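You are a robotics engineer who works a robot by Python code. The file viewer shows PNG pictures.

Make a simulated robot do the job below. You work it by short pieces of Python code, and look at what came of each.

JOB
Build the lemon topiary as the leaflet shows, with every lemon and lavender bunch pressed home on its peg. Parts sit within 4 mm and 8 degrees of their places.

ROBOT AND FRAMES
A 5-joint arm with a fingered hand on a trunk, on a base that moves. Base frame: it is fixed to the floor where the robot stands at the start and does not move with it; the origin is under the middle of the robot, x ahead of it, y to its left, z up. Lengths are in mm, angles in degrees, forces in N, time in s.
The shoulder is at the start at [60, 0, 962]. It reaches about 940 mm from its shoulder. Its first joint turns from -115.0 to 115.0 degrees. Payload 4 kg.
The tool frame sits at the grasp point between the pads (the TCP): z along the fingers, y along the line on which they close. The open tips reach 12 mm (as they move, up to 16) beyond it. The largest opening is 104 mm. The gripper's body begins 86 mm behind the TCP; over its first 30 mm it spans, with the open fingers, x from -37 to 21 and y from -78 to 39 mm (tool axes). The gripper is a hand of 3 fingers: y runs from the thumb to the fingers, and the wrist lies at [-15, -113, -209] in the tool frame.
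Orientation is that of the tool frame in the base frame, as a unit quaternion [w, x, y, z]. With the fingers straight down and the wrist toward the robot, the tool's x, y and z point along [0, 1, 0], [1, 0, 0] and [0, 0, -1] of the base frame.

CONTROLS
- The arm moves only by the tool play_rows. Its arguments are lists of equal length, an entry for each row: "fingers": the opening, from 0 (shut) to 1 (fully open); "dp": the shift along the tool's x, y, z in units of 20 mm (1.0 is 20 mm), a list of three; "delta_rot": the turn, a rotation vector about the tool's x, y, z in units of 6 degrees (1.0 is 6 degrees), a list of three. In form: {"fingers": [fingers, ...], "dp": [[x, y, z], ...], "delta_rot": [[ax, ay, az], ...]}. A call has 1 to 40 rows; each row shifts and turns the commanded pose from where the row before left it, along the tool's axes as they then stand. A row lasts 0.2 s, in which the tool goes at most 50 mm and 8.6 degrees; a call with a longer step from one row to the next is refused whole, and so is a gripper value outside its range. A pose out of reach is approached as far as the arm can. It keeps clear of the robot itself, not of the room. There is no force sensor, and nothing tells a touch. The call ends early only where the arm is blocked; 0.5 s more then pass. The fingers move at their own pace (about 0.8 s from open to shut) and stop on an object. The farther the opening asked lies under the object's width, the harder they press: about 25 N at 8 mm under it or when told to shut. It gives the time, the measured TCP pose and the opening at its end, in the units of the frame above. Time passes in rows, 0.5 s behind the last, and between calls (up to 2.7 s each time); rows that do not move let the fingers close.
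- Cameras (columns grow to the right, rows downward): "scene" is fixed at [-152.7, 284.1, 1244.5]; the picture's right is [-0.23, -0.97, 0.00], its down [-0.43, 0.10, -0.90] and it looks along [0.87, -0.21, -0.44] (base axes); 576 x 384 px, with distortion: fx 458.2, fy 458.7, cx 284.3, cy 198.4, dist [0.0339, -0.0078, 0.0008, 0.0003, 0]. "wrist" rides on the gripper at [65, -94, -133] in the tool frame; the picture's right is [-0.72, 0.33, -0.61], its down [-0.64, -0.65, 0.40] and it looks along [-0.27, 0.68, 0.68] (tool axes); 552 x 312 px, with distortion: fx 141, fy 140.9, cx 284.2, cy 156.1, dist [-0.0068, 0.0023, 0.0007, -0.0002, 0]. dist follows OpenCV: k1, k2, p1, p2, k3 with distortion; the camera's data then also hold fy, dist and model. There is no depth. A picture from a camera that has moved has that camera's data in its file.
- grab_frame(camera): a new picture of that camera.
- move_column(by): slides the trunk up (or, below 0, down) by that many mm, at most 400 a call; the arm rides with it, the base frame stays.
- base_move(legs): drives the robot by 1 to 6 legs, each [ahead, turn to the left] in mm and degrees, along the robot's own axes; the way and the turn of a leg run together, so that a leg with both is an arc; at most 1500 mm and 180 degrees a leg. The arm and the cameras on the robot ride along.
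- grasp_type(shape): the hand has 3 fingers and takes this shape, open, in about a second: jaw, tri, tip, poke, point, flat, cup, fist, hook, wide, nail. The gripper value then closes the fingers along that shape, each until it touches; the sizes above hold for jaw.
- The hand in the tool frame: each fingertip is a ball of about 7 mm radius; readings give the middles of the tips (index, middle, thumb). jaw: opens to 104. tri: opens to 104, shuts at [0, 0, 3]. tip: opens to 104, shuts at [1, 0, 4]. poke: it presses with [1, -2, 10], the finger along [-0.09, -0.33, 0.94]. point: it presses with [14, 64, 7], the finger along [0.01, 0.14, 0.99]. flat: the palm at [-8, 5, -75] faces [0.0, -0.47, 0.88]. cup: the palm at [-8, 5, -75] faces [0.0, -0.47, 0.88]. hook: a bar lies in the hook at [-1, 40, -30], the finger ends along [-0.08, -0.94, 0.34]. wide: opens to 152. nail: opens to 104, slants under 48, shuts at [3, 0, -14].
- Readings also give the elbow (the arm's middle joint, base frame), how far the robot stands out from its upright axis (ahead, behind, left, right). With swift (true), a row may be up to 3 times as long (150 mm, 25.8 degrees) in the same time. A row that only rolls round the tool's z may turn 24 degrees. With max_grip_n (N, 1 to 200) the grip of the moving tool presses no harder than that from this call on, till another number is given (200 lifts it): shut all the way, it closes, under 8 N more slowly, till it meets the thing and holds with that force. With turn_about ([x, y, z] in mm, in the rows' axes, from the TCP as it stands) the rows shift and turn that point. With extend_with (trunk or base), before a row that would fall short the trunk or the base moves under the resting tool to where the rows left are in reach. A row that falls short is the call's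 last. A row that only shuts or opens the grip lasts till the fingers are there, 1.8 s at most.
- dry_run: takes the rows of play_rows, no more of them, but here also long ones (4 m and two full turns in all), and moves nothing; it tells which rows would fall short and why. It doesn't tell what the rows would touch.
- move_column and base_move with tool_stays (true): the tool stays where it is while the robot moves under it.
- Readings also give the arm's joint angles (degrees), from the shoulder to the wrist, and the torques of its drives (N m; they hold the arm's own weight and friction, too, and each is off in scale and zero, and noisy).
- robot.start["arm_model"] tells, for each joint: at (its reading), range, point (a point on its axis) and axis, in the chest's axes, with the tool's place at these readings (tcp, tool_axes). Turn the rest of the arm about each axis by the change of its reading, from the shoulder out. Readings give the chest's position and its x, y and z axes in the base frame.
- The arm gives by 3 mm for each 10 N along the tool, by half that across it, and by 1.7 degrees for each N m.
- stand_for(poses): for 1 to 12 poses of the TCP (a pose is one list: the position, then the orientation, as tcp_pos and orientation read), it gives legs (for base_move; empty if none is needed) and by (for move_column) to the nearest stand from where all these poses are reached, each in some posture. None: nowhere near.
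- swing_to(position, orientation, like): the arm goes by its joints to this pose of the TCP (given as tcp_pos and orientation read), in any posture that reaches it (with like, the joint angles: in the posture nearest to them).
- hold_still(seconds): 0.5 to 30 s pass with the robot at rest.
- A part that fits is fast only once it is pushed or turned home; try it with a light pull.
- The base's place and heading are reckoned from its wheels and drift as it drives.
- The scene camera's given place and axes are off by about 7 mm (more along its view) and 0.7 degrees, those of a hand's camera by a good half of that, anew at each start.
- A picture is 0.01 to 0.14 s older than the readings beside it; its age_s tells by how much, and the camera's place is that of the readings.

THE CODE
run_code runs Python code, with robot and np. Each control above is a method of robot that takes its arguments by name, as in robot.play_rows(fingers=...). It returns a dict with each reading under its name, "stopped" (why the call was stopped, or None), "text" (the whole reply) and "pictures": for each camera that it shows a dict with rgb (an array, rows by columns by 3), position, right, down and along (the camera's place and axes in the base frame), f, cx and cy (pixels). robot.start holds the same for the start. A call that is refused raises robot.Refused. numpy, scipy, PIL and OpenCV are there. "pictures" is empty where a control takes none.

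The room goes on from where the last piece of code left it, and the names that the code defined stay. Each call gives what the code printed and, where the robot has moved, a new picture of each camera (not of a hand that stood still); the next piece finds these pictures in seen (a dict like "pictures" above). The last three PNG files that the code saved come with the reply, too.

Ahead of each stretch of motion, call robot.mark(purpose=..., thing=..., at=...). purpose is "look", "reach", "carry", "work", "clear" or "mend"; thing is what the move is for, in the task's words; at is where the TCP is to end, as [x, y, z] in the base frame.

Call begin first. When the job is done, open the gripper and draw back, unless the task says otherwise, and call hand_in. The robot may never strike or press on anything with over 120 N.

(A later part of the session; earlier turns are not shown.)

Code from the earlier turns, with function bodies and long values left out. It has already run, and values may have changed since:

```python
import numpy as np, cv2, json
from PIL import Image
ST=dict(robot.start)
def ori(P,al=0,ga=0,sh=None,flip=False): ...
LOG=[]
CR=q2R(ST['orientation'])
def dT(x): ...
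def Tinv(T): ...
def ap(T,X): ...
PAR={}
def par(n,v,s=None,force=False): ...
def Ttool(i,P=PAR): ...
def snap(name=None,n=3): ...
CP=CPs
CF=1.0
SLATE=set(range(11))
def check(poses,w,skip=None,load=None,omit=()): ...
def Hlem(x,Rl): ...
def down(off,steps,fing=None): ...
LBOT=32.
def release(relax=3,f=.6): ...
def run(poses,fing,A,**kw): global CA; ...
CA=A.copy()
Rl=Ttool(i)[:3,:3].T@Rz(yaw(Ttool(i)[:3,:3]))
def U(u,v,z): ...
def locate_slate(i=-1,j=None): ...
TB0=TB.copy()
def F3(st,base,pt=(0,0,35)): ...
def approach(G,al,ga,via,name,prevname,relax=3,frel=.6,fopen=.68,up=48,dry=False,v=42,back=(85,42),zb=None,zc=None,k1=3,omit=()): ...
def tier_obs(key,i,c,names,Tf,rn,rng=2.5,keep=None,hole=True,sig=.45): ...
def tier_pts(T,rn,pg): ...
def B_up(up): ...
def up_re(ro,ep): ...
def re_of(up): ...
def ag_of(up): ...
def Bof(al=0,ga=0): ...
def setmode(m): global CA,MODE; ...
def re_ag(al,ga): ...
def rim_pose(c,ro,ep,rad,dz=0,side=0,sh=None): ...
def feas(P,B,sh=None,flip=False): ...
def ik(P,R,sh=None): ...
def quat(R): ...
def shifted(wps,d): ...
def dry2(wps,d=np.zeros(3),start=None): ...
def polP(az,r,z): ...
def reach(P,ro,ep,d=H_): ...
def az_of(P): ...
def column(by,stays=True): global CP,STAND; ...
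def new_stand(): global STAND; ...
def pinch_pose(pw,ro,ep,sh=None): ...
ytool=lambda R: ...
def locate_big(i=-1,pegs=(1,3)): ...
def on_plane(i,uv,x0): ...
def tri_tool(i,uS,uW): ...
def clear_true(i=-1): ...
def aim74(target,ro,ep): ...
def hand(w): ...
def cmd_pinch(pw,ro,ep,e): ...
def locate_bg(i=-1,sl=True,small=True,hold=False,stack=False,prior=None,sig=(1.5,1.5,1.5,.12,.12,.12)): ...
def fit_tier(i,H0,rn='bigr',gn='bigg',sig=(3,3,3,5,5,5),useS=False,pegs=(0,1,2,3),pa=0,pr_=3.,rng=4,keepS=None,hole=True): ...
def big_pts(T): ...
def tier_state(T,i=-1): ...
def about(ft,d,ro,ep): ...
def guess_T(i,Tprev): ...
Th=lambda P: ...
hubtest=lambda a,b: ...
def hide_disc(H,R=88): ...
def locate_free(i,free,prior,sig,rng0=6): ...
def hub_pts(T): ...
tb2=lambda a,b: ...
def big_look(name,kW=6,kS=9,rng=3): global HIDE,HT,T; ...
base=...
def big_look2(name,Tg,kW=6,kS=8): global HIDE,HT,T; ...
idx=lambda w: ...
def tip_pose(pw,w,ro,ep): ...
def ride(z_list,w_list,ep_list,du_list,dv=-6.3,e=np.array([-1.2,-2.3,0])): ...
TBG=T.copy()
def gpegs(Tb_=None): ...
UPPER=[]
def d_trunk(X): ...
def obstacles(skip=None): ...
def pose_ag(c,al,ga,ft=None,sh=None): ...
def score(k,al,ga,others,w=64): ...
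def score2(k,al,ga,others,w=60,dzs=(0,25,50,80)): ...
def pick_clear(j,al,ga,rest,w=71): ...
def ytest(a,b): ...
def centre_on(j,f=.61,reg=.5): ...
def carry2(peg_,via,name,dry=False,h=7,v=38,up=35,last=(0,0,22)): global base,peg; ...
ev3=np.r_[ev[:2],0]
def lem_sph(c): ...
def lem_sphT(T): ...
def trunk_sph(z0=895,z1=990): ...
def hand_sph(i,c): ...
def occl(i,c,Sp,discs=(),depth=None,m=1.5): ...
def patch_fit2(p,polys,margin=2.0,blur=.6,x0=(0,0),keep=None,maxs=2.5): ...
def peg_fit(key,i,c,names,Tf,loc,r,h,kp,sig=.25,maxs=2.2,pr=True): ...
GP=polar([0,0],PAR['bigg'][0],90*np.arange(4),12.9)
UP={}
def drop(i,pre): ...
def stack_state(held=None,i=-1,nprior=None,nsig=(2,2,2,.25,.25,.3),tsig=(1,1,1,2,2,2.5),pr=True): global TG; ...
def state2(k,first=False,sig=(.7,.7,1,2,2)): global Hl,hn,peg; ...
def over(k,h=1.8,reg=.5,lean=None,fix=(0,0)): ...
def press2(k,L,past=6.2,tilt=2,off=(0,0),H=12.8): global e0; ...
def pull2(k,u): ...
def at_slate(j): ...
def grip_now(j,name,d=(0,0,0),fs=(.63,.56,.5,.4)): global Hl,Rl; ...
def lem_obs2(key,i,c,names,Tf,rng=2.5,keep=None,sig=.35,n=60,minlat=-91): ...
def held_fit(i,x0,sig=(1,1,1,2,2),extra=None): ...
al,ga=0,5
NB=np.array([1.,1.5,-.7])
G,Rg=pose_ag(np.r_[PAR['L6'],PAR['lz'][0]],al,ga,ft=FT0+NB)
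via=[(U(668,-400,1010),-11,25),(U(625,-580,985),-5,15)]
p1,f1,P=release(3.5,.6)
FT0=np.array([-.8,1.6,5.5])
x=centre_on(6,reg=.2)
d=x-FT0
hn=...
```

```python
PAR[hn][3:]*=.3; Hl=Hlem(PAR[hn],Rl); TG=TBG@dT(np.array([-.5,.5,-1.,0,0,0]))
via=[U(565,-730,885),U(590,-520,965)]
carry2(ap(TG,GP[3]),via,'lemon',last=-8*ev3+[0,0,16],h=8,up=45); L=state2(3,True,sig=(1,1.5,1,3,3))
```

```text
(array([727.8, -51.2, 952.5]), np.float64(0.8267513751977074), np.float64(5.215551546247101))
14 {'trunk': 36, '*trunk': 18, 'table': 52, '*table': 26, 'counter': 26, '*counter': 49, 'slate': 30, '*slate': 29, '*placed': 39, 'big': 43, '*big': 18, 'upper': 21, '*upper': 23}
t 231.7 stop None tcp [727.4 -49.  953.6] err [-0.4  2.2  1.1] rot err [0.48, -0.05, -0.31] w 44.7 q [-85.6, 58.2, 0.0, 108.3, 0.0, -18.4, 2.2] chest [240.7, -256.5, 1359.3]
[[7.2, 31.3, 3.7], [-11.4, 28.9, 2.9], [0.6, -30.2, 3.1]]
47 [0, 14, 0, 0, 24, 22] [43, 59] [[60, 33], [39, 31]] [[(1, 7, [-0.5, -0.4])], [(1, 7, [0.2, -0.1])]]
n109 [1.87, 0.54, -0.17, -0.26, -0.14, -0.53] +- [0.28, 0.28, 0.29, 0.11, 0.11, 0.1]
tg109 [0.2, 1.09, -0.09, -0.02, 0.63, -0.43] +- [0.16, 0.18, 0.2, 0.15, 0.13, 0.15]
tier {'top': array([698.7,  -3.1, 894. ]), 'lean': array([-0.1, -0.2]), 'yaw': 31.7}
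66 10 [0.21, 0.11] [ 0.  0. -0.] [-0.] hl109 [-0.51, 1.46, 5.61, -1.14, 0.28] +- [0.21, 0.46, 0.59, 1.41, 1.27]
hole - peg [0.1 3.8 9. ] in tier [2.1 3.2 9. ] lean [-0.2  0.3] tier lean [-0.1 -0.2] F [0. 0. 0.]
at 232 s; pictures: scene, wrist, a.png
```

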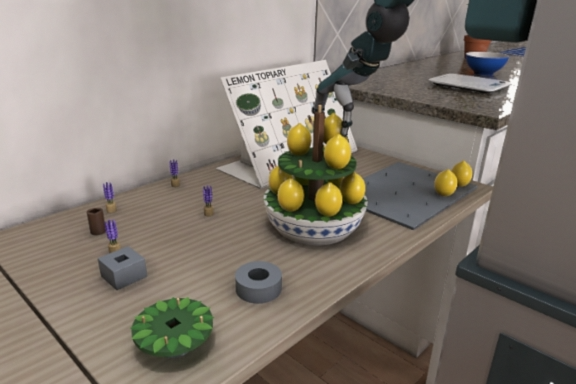

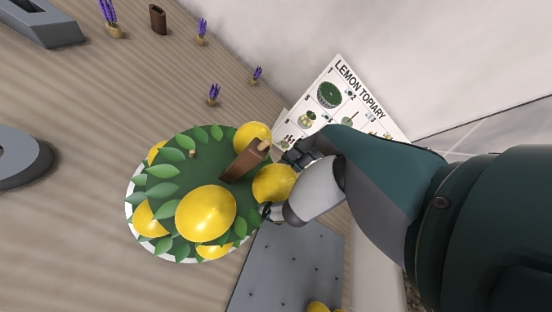

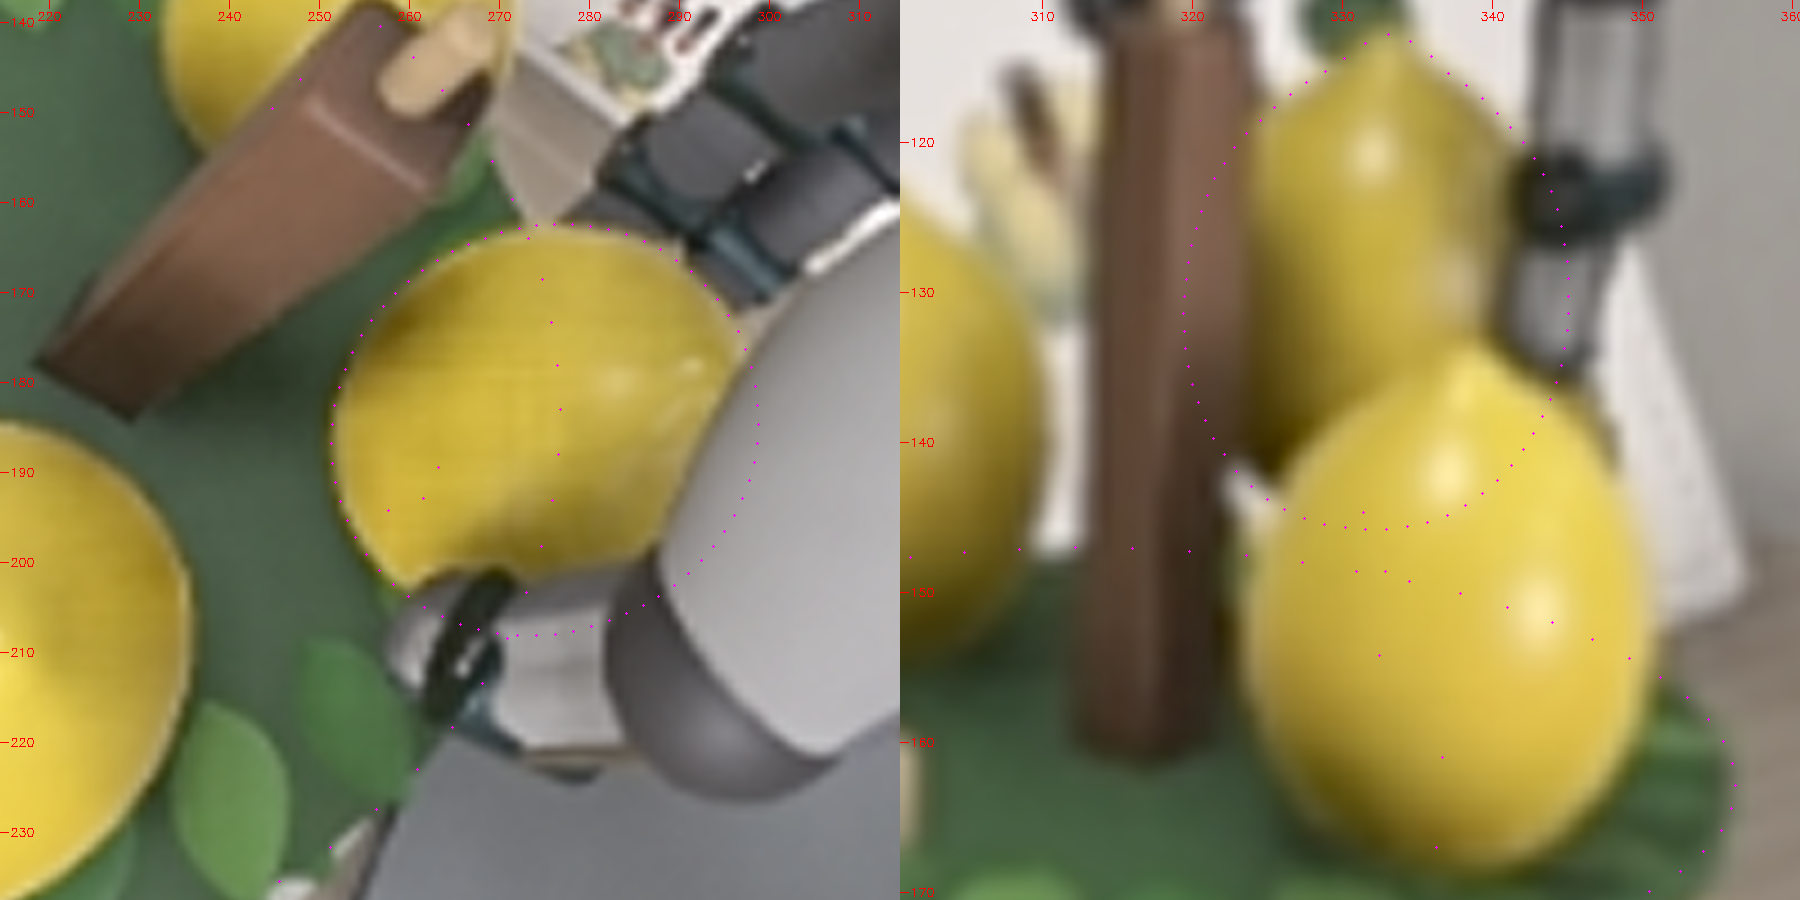

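```python
L=over(3,reg=.3)
```

```text
shift [-0.2 -3.1 -7.2] [0. 0.]
t 232.4 stop None tcp [727.  -52.9 945.3] err [-0.6  1.4 -0. ] rot err [0.22, -0.03, 0.0] w 44.7 q [-85.2, 59.2, 0.0, 107.9, 0.0, -19.0, 1.8] chest [240.9, -256.4, 1359.3]
48 [0, 12, 0, 0, 24, 22] [40, 58] [[60, 30], [38, 31]] [[(1, 7, [-0.3, -0.3])], [(1, 7, [0.3, -0.2])]]
n110 [2.79, 0.88, -0.93, -0.28, -0.17, -0.53] +- [0.19, 0.19, 0.24, 0.07, 0.07, 0.07]
tg110 [0.03, 0.06, -0.03, 0.08, 0.04, 0.01] +- [0.13, 0.14, 0.18, 0.14, 0.12, 0.13]
tier {'top': array([698.7,  -3. , 894. ]), 'lean': array([-0. , -0.2]), 'yaw': 31.7}
68 12 [0.19, 0.21] [0.1 0.1 0.2] [0.] hl110 [-0.56, 1.42, 5.47, -0.98, 0.51] +- [0.14, 0.29, 0.38, 1.01, 0.91]
hole - peg [-0.3  0.4  3. ] in tier [-0.1  0.5  3. ] lean [0.  0.5] tier lean [-0.  -0.2] F [-0.4  1.4 -1.3]
at 232 s; pictures: scene, wrist, a.png
```

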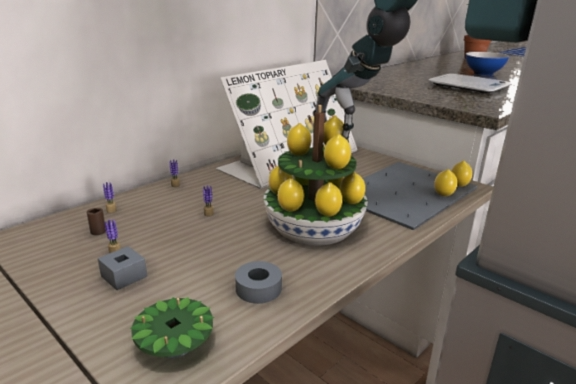

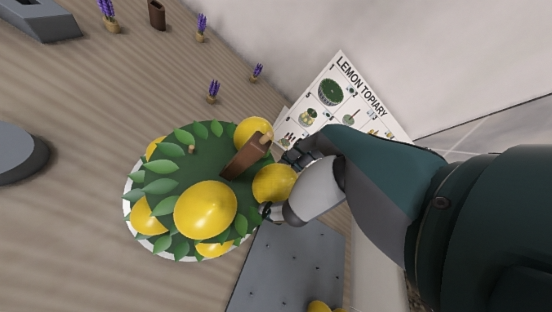

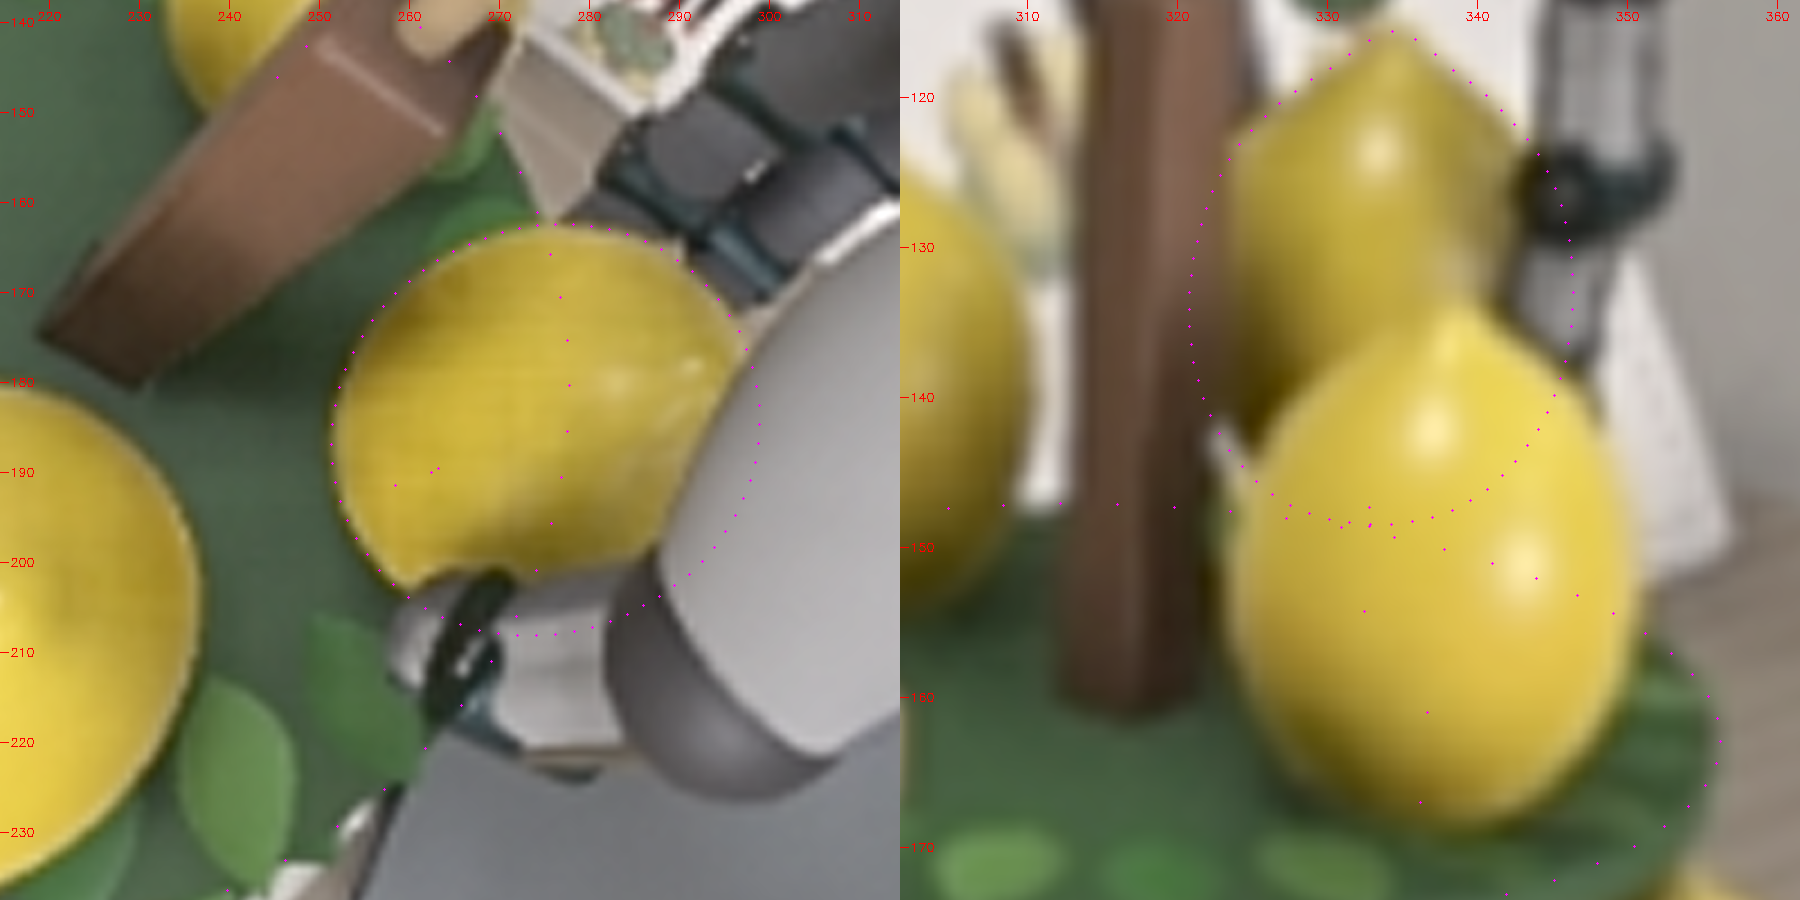

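```python
def seat(k,L,off=(0,0),u=11.5):
    down(off,[1.5,L[2]+2,L[2]+6]); snap('entered'); L=state2(k,sig=(.5,.5,.7,1.5,1.5)); F=F3(ST,base,(0,0,5))[0]
    if L[2]>-4 or F[2]>4: print('NOT ENTERED'); return L
    L=press2(k,L); Image.open('a.png').save('b.png')
    if L[2]<-11.6: L=pull2(k,u)
    return L
L=seat(3,L,off=(.1,-.2))
```

```text
t 233.4 stop None tcp [727.6 -53.4 936.6] err [-0.1  1.1  0.3] rot err [0.06, -0.07, 0.03] w 44.7 q [-85.1, 60.8, 0.0, 106.9, 0.0, -19.6, 1.7] chest [240.8, -256.3, 1359.3]
47 [0, 11, 0, 0, 24, 21] [38, 58] [[60, 29], [37, 32]] [[(1, 7, [-0.4, -0.2])], [(1, 7, [0.3, -0.2])]]
n111 [2.75, 0.3, -0.34, -0.32, -0.17, -0.52] +- [0.17, 0.18, 0.23, 0.07, 0.07, 0.07]
tg111 [0.04, 0.09, 0.14, -0.08, -0.06, 0.35] +- [0.13, 0.14, 0.17, 0.14, 0.12, 0.13]
tier {'top': array([698.7,  -2.9, 894.1]), 'lean': array([-0.1, -0.2]), 'yaw': 32.0}
67 6 [0.2, 0.28] [ 0.1  0.4 -0.1] [-0.1] hl111 [-0.57, 1.48, 5.52, -1.34, 0.73] +- [0.14, 0.29, 0.39, 1.06, 0.95]
hole - peg [ 0.3 -0.4 -7. ] in tier [-0.  -0.5 -7. ] lean [-0.1  1. ] tier lean [-0.1 -0.2] F [ 0.3  1.3 -2. ]
t 234.9 stop None tcp [728.9 -54.6 927.3] err [ 1.2 -0.1  5. ] rot err [0.04, -0.32, -0.05] w 44.9 q [-85.0, 62.3, 0.0, 105.9, 0.0, -20.3, 1.7] chest [239.1, -258.8, 1359.6]
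47 [0, 11, 0, 0, 24, 21] [37, 59] [[56, 25], [33, 25]] [[(1, 7, [-0.4, -0.4])], [(1, 7, [0.1, -0.2])]]
n112 [2.26, 0.4, -0.52, -0.39, -0.19, -0.52] +- [0.16, 0.17, 0.23, 0.07, 0.07, 0.07]
tg112 [-0.83, -1.87, 0.45, 2.37, -0.74, 0.79] +- [0.13, 0.14, 0.17, 0.14, 0.12, 0.12]
tier {'top': array([698.9,  -4.9, 894.6]), 'lean': array([ 0.5, -2.6]), 'yaw': 32.8}
66 10 [0.19, 0.17] [0.2 0.4 0.1] [0.1] hl112 [-1.62, 1.07, 4.27, 0.48, 0.73] +- [0.21, 0.46, 0.6, 1.23, 1.2]
hole - peg [  0.1  -0.1 -13.5] in tier [ -0.2  -0.7 -13.5] lean [ 0.5 -0.7] tier lean [ 0.5 -2.6] F [6.1 1.2 2.5]
give 4.7
t 236.0 stop None tcp [727.2 -52.  932.5] err [-0.5  2.5 -1.3] rot err [0.16, -0.13, -0.11] w 44.5 q [-85.1, 61.3, 0.0, 106.8, 0.0, -20.0, 1.7] chest [242.0, -256.5, 1359.4]
49 [0, 12, 0, 0, 24, 22] [40, 58] [[60, 28], [36, 31]] [[(1, 7, [-0.4, -0.3])], [(1, 7, [0.1, -0.1])]]
n113 [1.43, -0.07, -0.2, -0.38, -0.26, -0.54] +- [0.17, 0.18, 0.23, 0.07, 0.07, 0.07]
tg113 [0.94, 1.86, -0.02, -3.87, -0.16, -1.91] +- [0.12, 0.14, 0.17, 0.13, 0.12, 0.12]
tier {'top': array([698.7,  -2.8, 894.6]), 'lean': array([-1.7,  0.6]), 'yaw': 30.9}
64 11 [0.14, 0.27] [ 0.1  0.3 -0.1] [-0.1] hl113 [-0.33, 1.67, 5.66, -0.91, 0.23] +- [0.21, 0.48, 0.64, 1.33, 1.23]
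hole - peg [  0.3   0.1 -13.5] in tier [  0.1   0.3 -13.5] lean [-0.3  0.4] tier lean [-1.7  0.6] F [-1.3  0.4 -1.6]
give -1.6
at 236 s; pictures: scene, wrist, b.png, a.png
```

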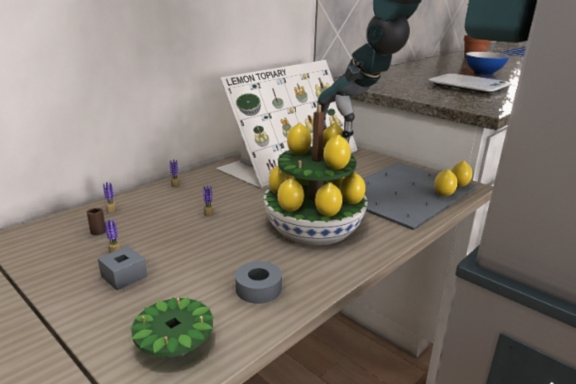

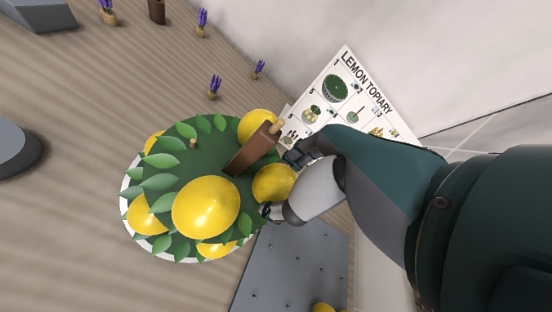

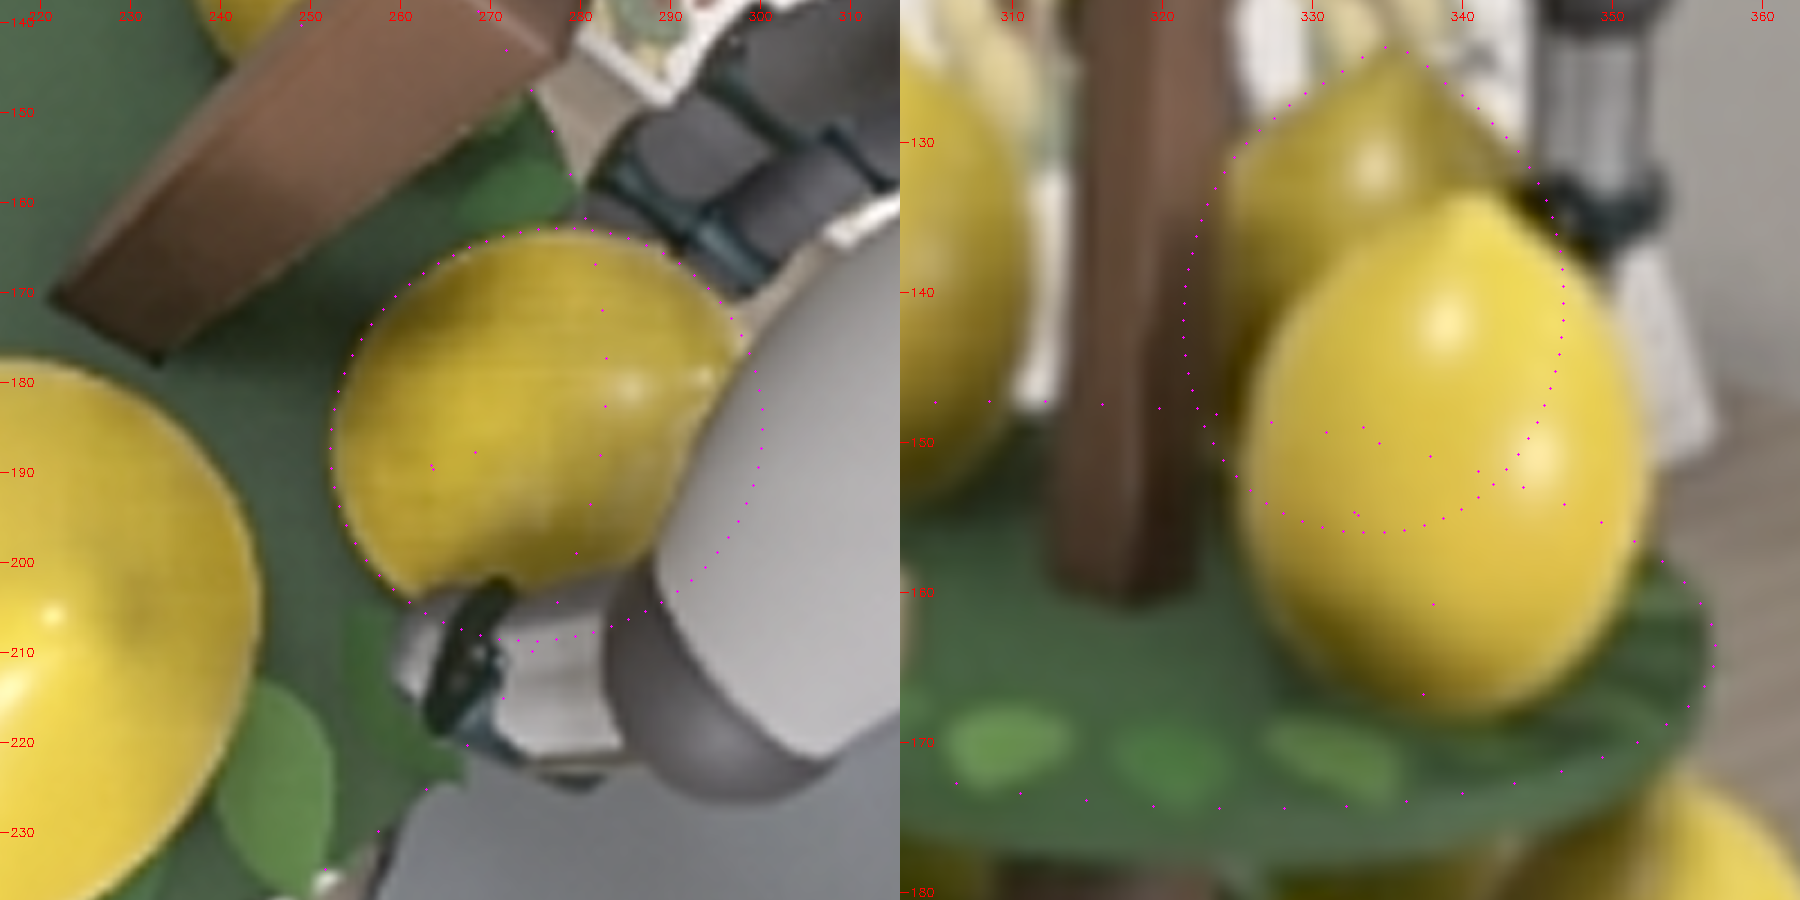

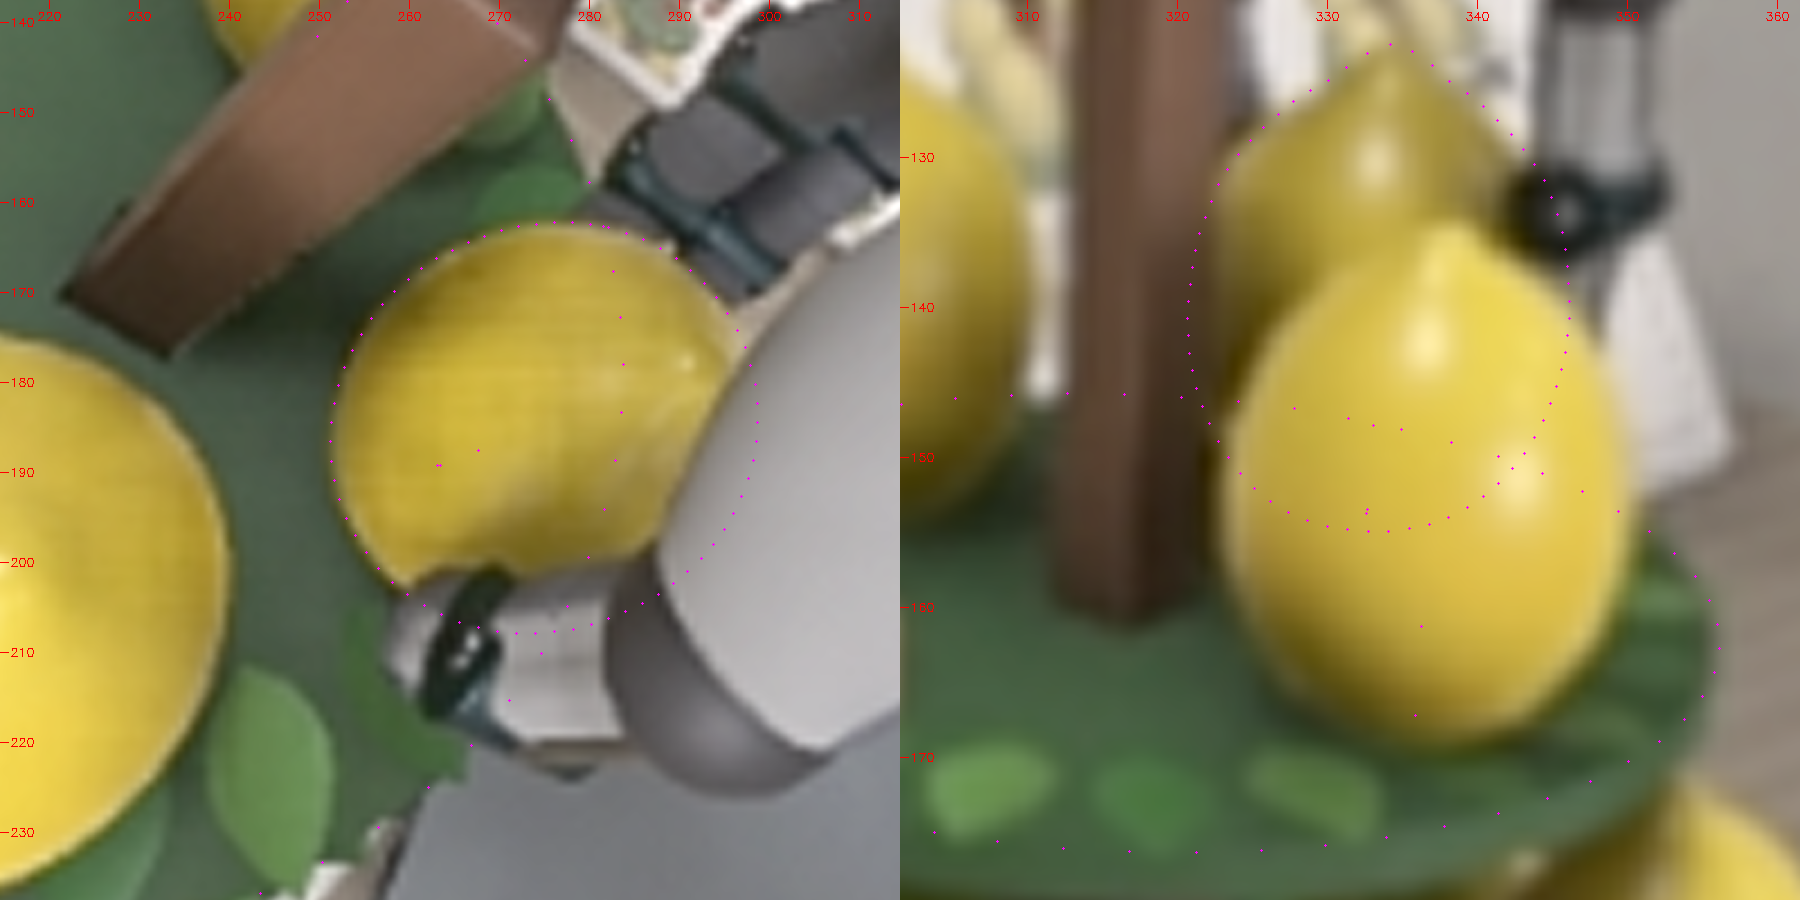

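```python
UP[3]=GP[3]+[0,0,LBOT-12.8]; UPPER.append(ap(TBG,UP[3]))
al,ga=0,5; NB=np.array([3.5,2.2,-.3])
G,Rg=pose_ag(np.r_[PAR['L10'],PAR['lz'][0]],al,ga,ft=FT0+NB); print(G,ik(G,Rg),pick_clear(10,al,ga,SLATE))
via=[(U(580,-490,990),0,5),(U(510,-690,930),0,5)]
approach(G,al,ga,via,'lemon','lemon',relax=3,frel=.62,fopen=.68,up=46,dry=True,zc=-CR[:,2]+[0,0,1]-.5*ev3)
```

```text
[ 814.1 -445.5  783.4] {'q1': 42, 'q2': 87, 'q4': 79, 'q6': -18, 'r': 462, 'd': 585} ([22, 26], {'q1': 42, 'q2': 88, 'q4': 78, 'q6': -18, 'r': 465, 'd': 586})
15 leave {'trunk': 41, 'big': 41, 'upper': 6} go {'table': 30, 'counter': 17, 'slate': 6}
every row is in reach
fingertips at the last pose, as now bent (base frame): [[846.0, -446.0, 774.0], [840.0, -461.0, 774.0], [786.0, -434.0, 780.0]]
at 236 s; pictures: scene, wrist
```

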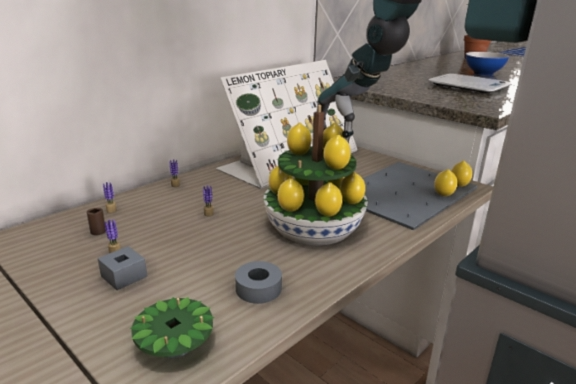

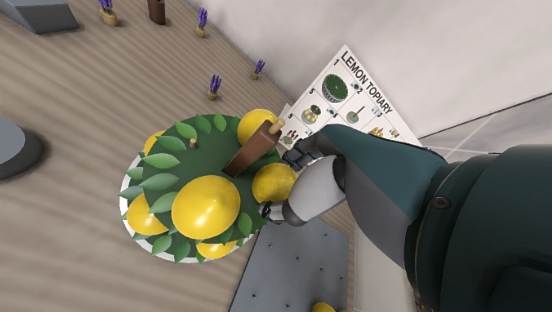

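```python
r=approach(G,al,ga,via,'lemon','lemon',relax=3,frel=.62,fopen=.68,up=46,zc=-CR[:,2]+[0,0,1]-.5*ev3); x=at_slate(10)
```

```text
15 leave {'trunk': 41, 'big': 41, 'upper': 6} go {'table': 30, 'counter': 17, 'slate': 6}
t 240.9 stop None tcp [ 816.7 -446.8  778.6] err [ 2.6 -1.3 -4.8] rot err [0.16, -0.19, -0.37] w 72.3 q [-41.8, 88.5, 0.0, 77.2, 0.0, -17.8, 0.4] chest [241.9, -256.9, 1359.5]
[60, 61] (0, 0) n114 [3.93, 1.85, 0.49, 0.33, 0.24, -0.52] +- [0.06, 0.08, 0.15, 0.17, 0.17, 0.06]
lemon in tool [-0.3 -1.   1.5]
at 241 s; pictures: scene, wrist, a.png
```

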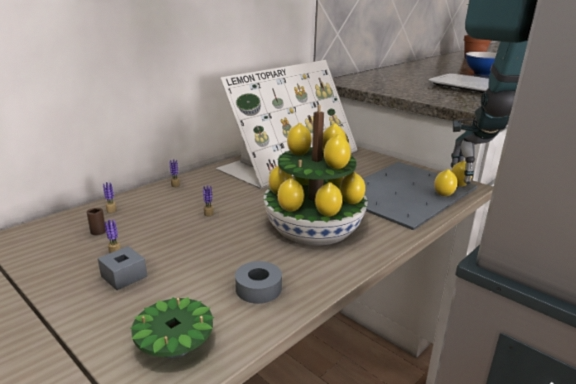

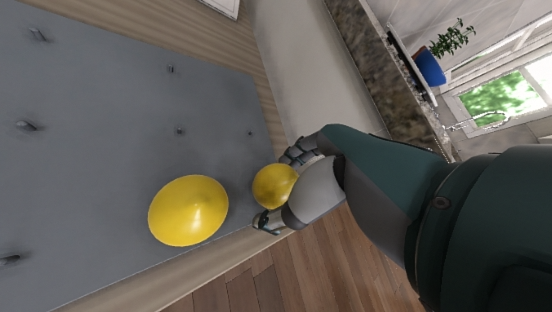

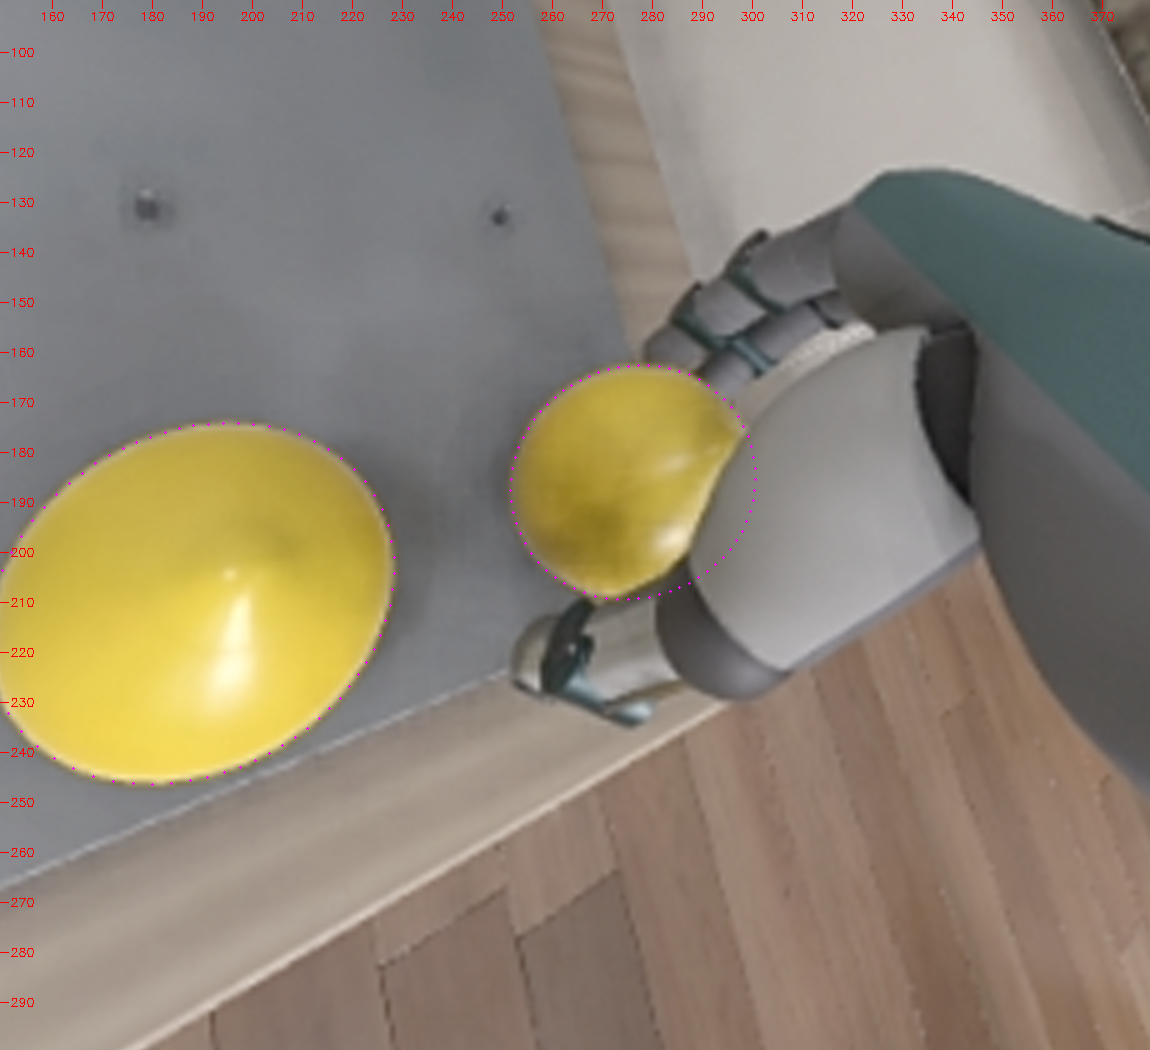

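```python
def nudge(j,d,f=.61):
    P=CP+CR@np.array(d,float); Pm=(CP+P)/2; run([(Pm,ori(Pm,*CA)),(P,ori(P,*CA))],[CF,f],CA); c=np.r_[PAR['L%d'%j],PAR['lz'][0]]
    snap('centred'); i=len(LOG)-1; par('n%d'%i,PAR['n%d'%(i-1)],[1,1,1,.1,.1,.1],force=True); locate_slate(j=j); x=ap(Tinv(Ttool(i)),c); print('lemon in tool',x); return x
x=nudge(10,(.4,-1.8,-2.)); d=x-FT0; d[2]=0 if abs(d[2])<1.5 else d[2]*.6
if np.abs(x-FT0).max()<2.6: hn=grip_now(10,'lemon 10',d*.8,fs=(.55,.5,.4))
```

```text
t 241.7 stop None tcp [ 813.2 -443.2  783. ] err [ 0.5  1.5 -2.5] rot err [0.16, -0.19, -0.36] w 59.2 q [-41.9, 87.8, 0.0, 78.4, 0.0, -18.3, 0.5] chest [241.8, -256.8, 1359.5]
[60, 56] (0, 0) n115 [3.2, 3.1, 0.52, 0.39, 0.29, -0.54] +- [0.06, 0.08, 0.15, 0.09, 0.09, 0.06]
lemon in tool [-1.7  1.1  4.6]
t 243.2 stop None tcp [ 812.3 -443.   782.5] err [ 0.2  2.3 -3.1] rot err [0.16, -0.19, -0.28] w 43.0 q [-41.9, 87.7, 0.0, 78.5, 0.0, -18.4, 0.5] chest [241.8, -256.8, 1359.5]
[[6.3, 30.2, 4.6], [-11.0, 29.0, 4.4], [0.3, -28.9, 3.1]]
[60] (0, 0) n116 [2.88, 3.8, 0.48, 0.39, 0.29, -0.53] +- [0.12, 0.12, 0.28, 0.1, 0.1, 0.1]
before, in tool [-1.6  1.6  4.7]
64 23 [0.18, 0.29] [0. 0. 0.] [0.] hl116 [-1.81, 1.19, 4.67, 0.29, -2.56] +- [0.23, 0.48, 0.63, 1.68, 1.42]
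bottom moved [ 1.  -0.3  0.1]
at 243 s; pictures: scene, wrist, a.png
```

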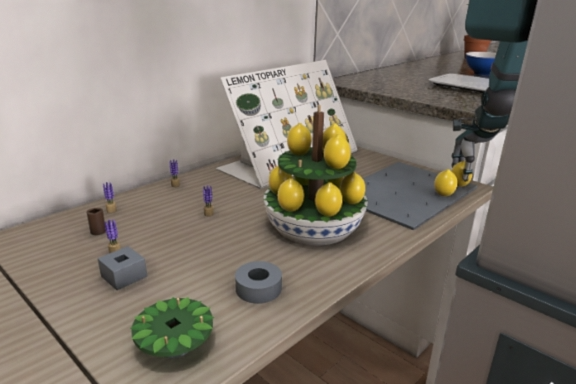

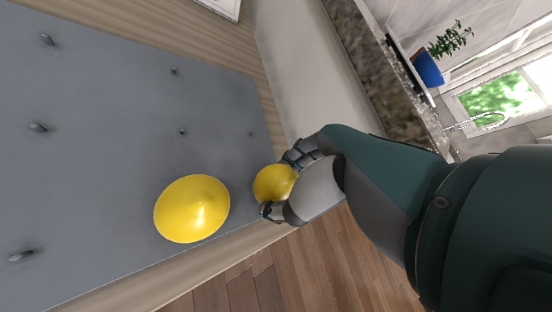

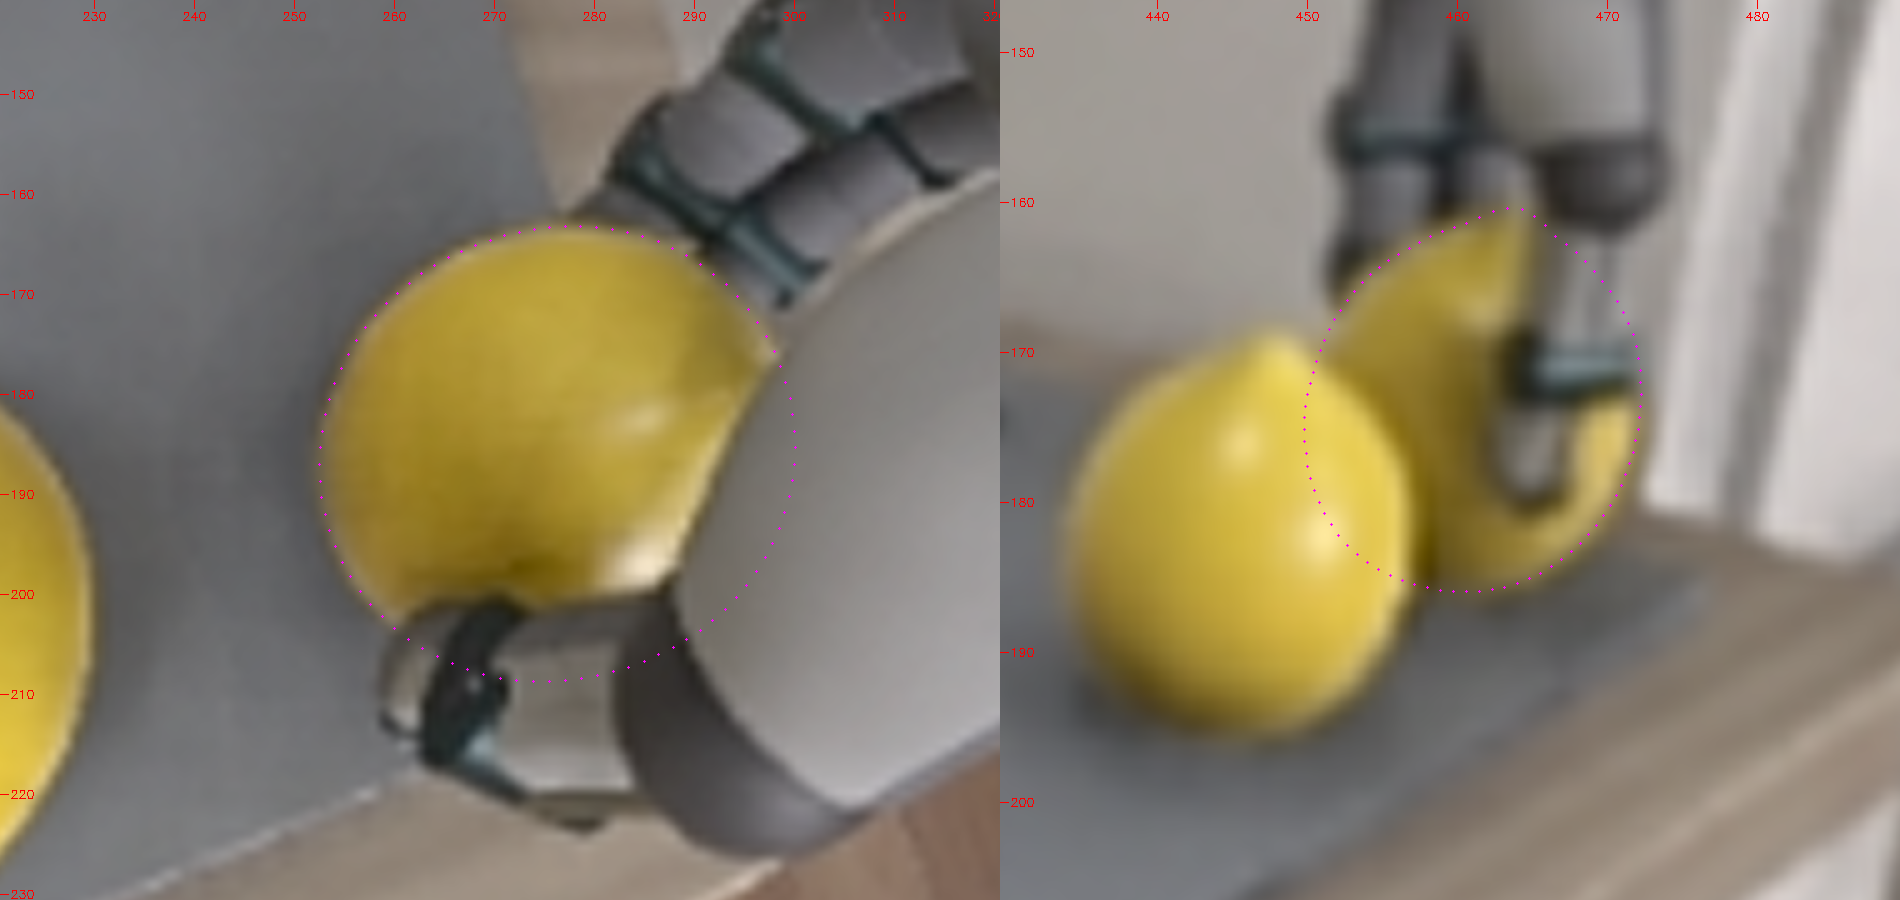

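```python
PAR[hn][3:]*=.3; Hl=Hlem(PAR[hn],Rl); TG=TBG@dT(np.array([-.3,1.,-1.,.3,0,0]))
via=[U(465,-760,890),U(490,-520,1000),U(505,-370,1020),U(555,-305,1010)]
carry2(ap(TG,GP[1]),via,'lemon',last=8*ev3+[0,0,20],h=8,up=55,dry=True,v=42)
```

```text
(array([672.4,  37.5, 952.1]), np.float64(0.5415343023621813), np.float64(5.990996964423188))
18 {'trunk': 25, '*trunk': 17, 'table': 55, '*table': 30, 'counter': 26, '*counter': 52, 'slate': 37, '*slate': 35, '*placed': 40, 'big': 42, '*big': 18, 'upper': 19, '*upper': 24}
1 [ 454. -801.] 848.0 {'table': 55, '*table': 30, 'counter': 26, '*counter': 52, 'slate': 37, '*slate': 35}
2 [ 461. -774.] 879.0 {'counter': 27, '*counter': 53, 'slate': 56, '*slate': 46}
3 [ 469. -742.] 904.0 {'counter': 54, '*slate': 47}
4 [ 474. -707.] 926.0 {'*slate': 53}
5 [ 478. -670.] 946.0 {}
6 [ 481. -632.] 964.0 {}
7 [ 484. -594.] 979.0 {}
8 [ 487. -554.] 992.0 {}
9 [ 491. -513.] 1001.0 {}
10 [ 491. -472.] 1009.0 {}
11 [ 490. -431.] 1015.0 {'*upper': 52}
12 [ 496. -390.] 1019.0 {'trunk': 49, 'upper': 43, '*upper': 35}
13 [ 516. -353.] 1019.0 {'trunk': 26, '*trunk': 44, 'upper': 41, '*upper': 25}
14 [ 541. -320.] 1015.0 {'trunk': 25, '*trunk': 35, 'upper': 42, '*upper': 25}
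15 [ 571. -305.] 997.0 {'trunk': 33, '*trunk': 31, 'upper': 57, '*upper': 35}
16 [ 591. -314.] 963.0 {'trunk': 41, '*trunk': 22, '*placed': 49, 'big': 54, '*big': 30, 'upper': 28, '*upper': 29}
17 [ 590. -319.] 952.0 {'trunk': 33, '*trunk': 17, '*placed': 40, 'big': 42, '*big': 18, 'upper': 19, '*upper': 24}
every row is in reach
fingertips at the last pose, as now bent (base frame): [[692.0, 62.0, 945.0], [702.0, 48.0, 945.0], [650.0, 21.0, 952.0]]
at 243 s; pictures: scene, wrist
```

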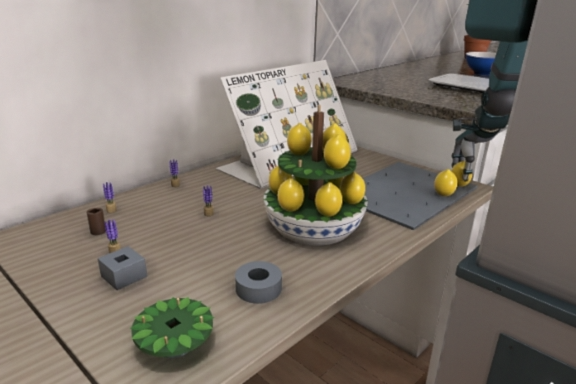

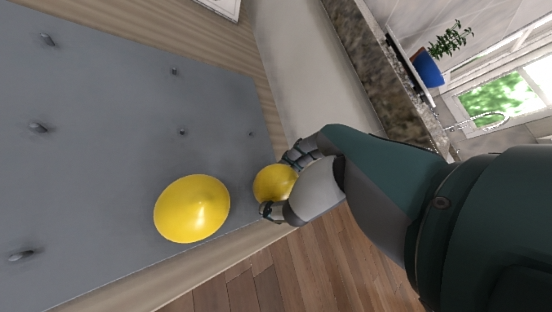

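```python
via=[U(465,-760,890),U(488,-520,1000),U(500,-370,1022),U(553,-300,1012)]
carry2(ap(TG,GP[1]),via,'lemon',last=8*ev3+[0,0,20],h=8,up=55,v=42); L=state2(1,True,sig=(1,1.5,1,3,3))
```

```text
(array([672.4,  37.5, 952.1]), np.float64(0.5415343023621813), np.float64(5.990996964423188))
19 {'trunk': 29, '*trunk': 17, 'table': 54, '*table': 29, 'counter': 26, '*counter': 52, 'slate': 36, '*slate': 35, '*placed': 40, 'big': 42, '*big': 18, 'upper': 19, '*upper': 24}
t 247.5 stop None tcp [670.2  40.7 952.5] err [-2.2  3.2  0.4] rot err [0.29, 0.1, -0.22] w 44.8 q [-97.1, 58.6, 0.0, 106.7, 0.0, -16.6, 1.6] chest [241.8, -256.8, 1359.5]
[[6.3, 30.2, 4.6], [-10.1, 28.5, 2.2], [-1.9, -30.5, 2.3]]
41 [0, 34, 0, 0, 36, 20] [24, 54] [[46, 0, 28], [28, 0, 16]] [[], [(1, 7, [0.4, -0.5])]]
n117 [1.85, 1.83, -0.39, -0.17, -0.15, -0.35] +- [0.36, 0.29, 0.27, 0.11, 0.15, 0.1]
tg117 [1.1, -0.55, -0.56, -0.3, 0.86, -1.18] +- [0.2, 0.25, 0.25, 0.18, 0.19, 0.19]
tier {'top': array([700.2,  -3.4, 893.5]), 'lean': array([ 0.1, -0.1]), 'yaw': 30.9}
65 38 [0.4, 0.33] [0.1 0.1 0.3] [0.1] hl117 [-1.72, 0.63, 5.08, 0.05, 0.69] +- [0.2, 0.41, 0.52, 1.28, 1.04]
hole - peg [-4.9  3.1  9.1] in tier [-2.7  5.2  9. ] lean [1.  0.6] tier lean [ 0.1 -0.1] F [0. 0. 0.]
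at 247 s; pictures: scene, wrist, a.png
```

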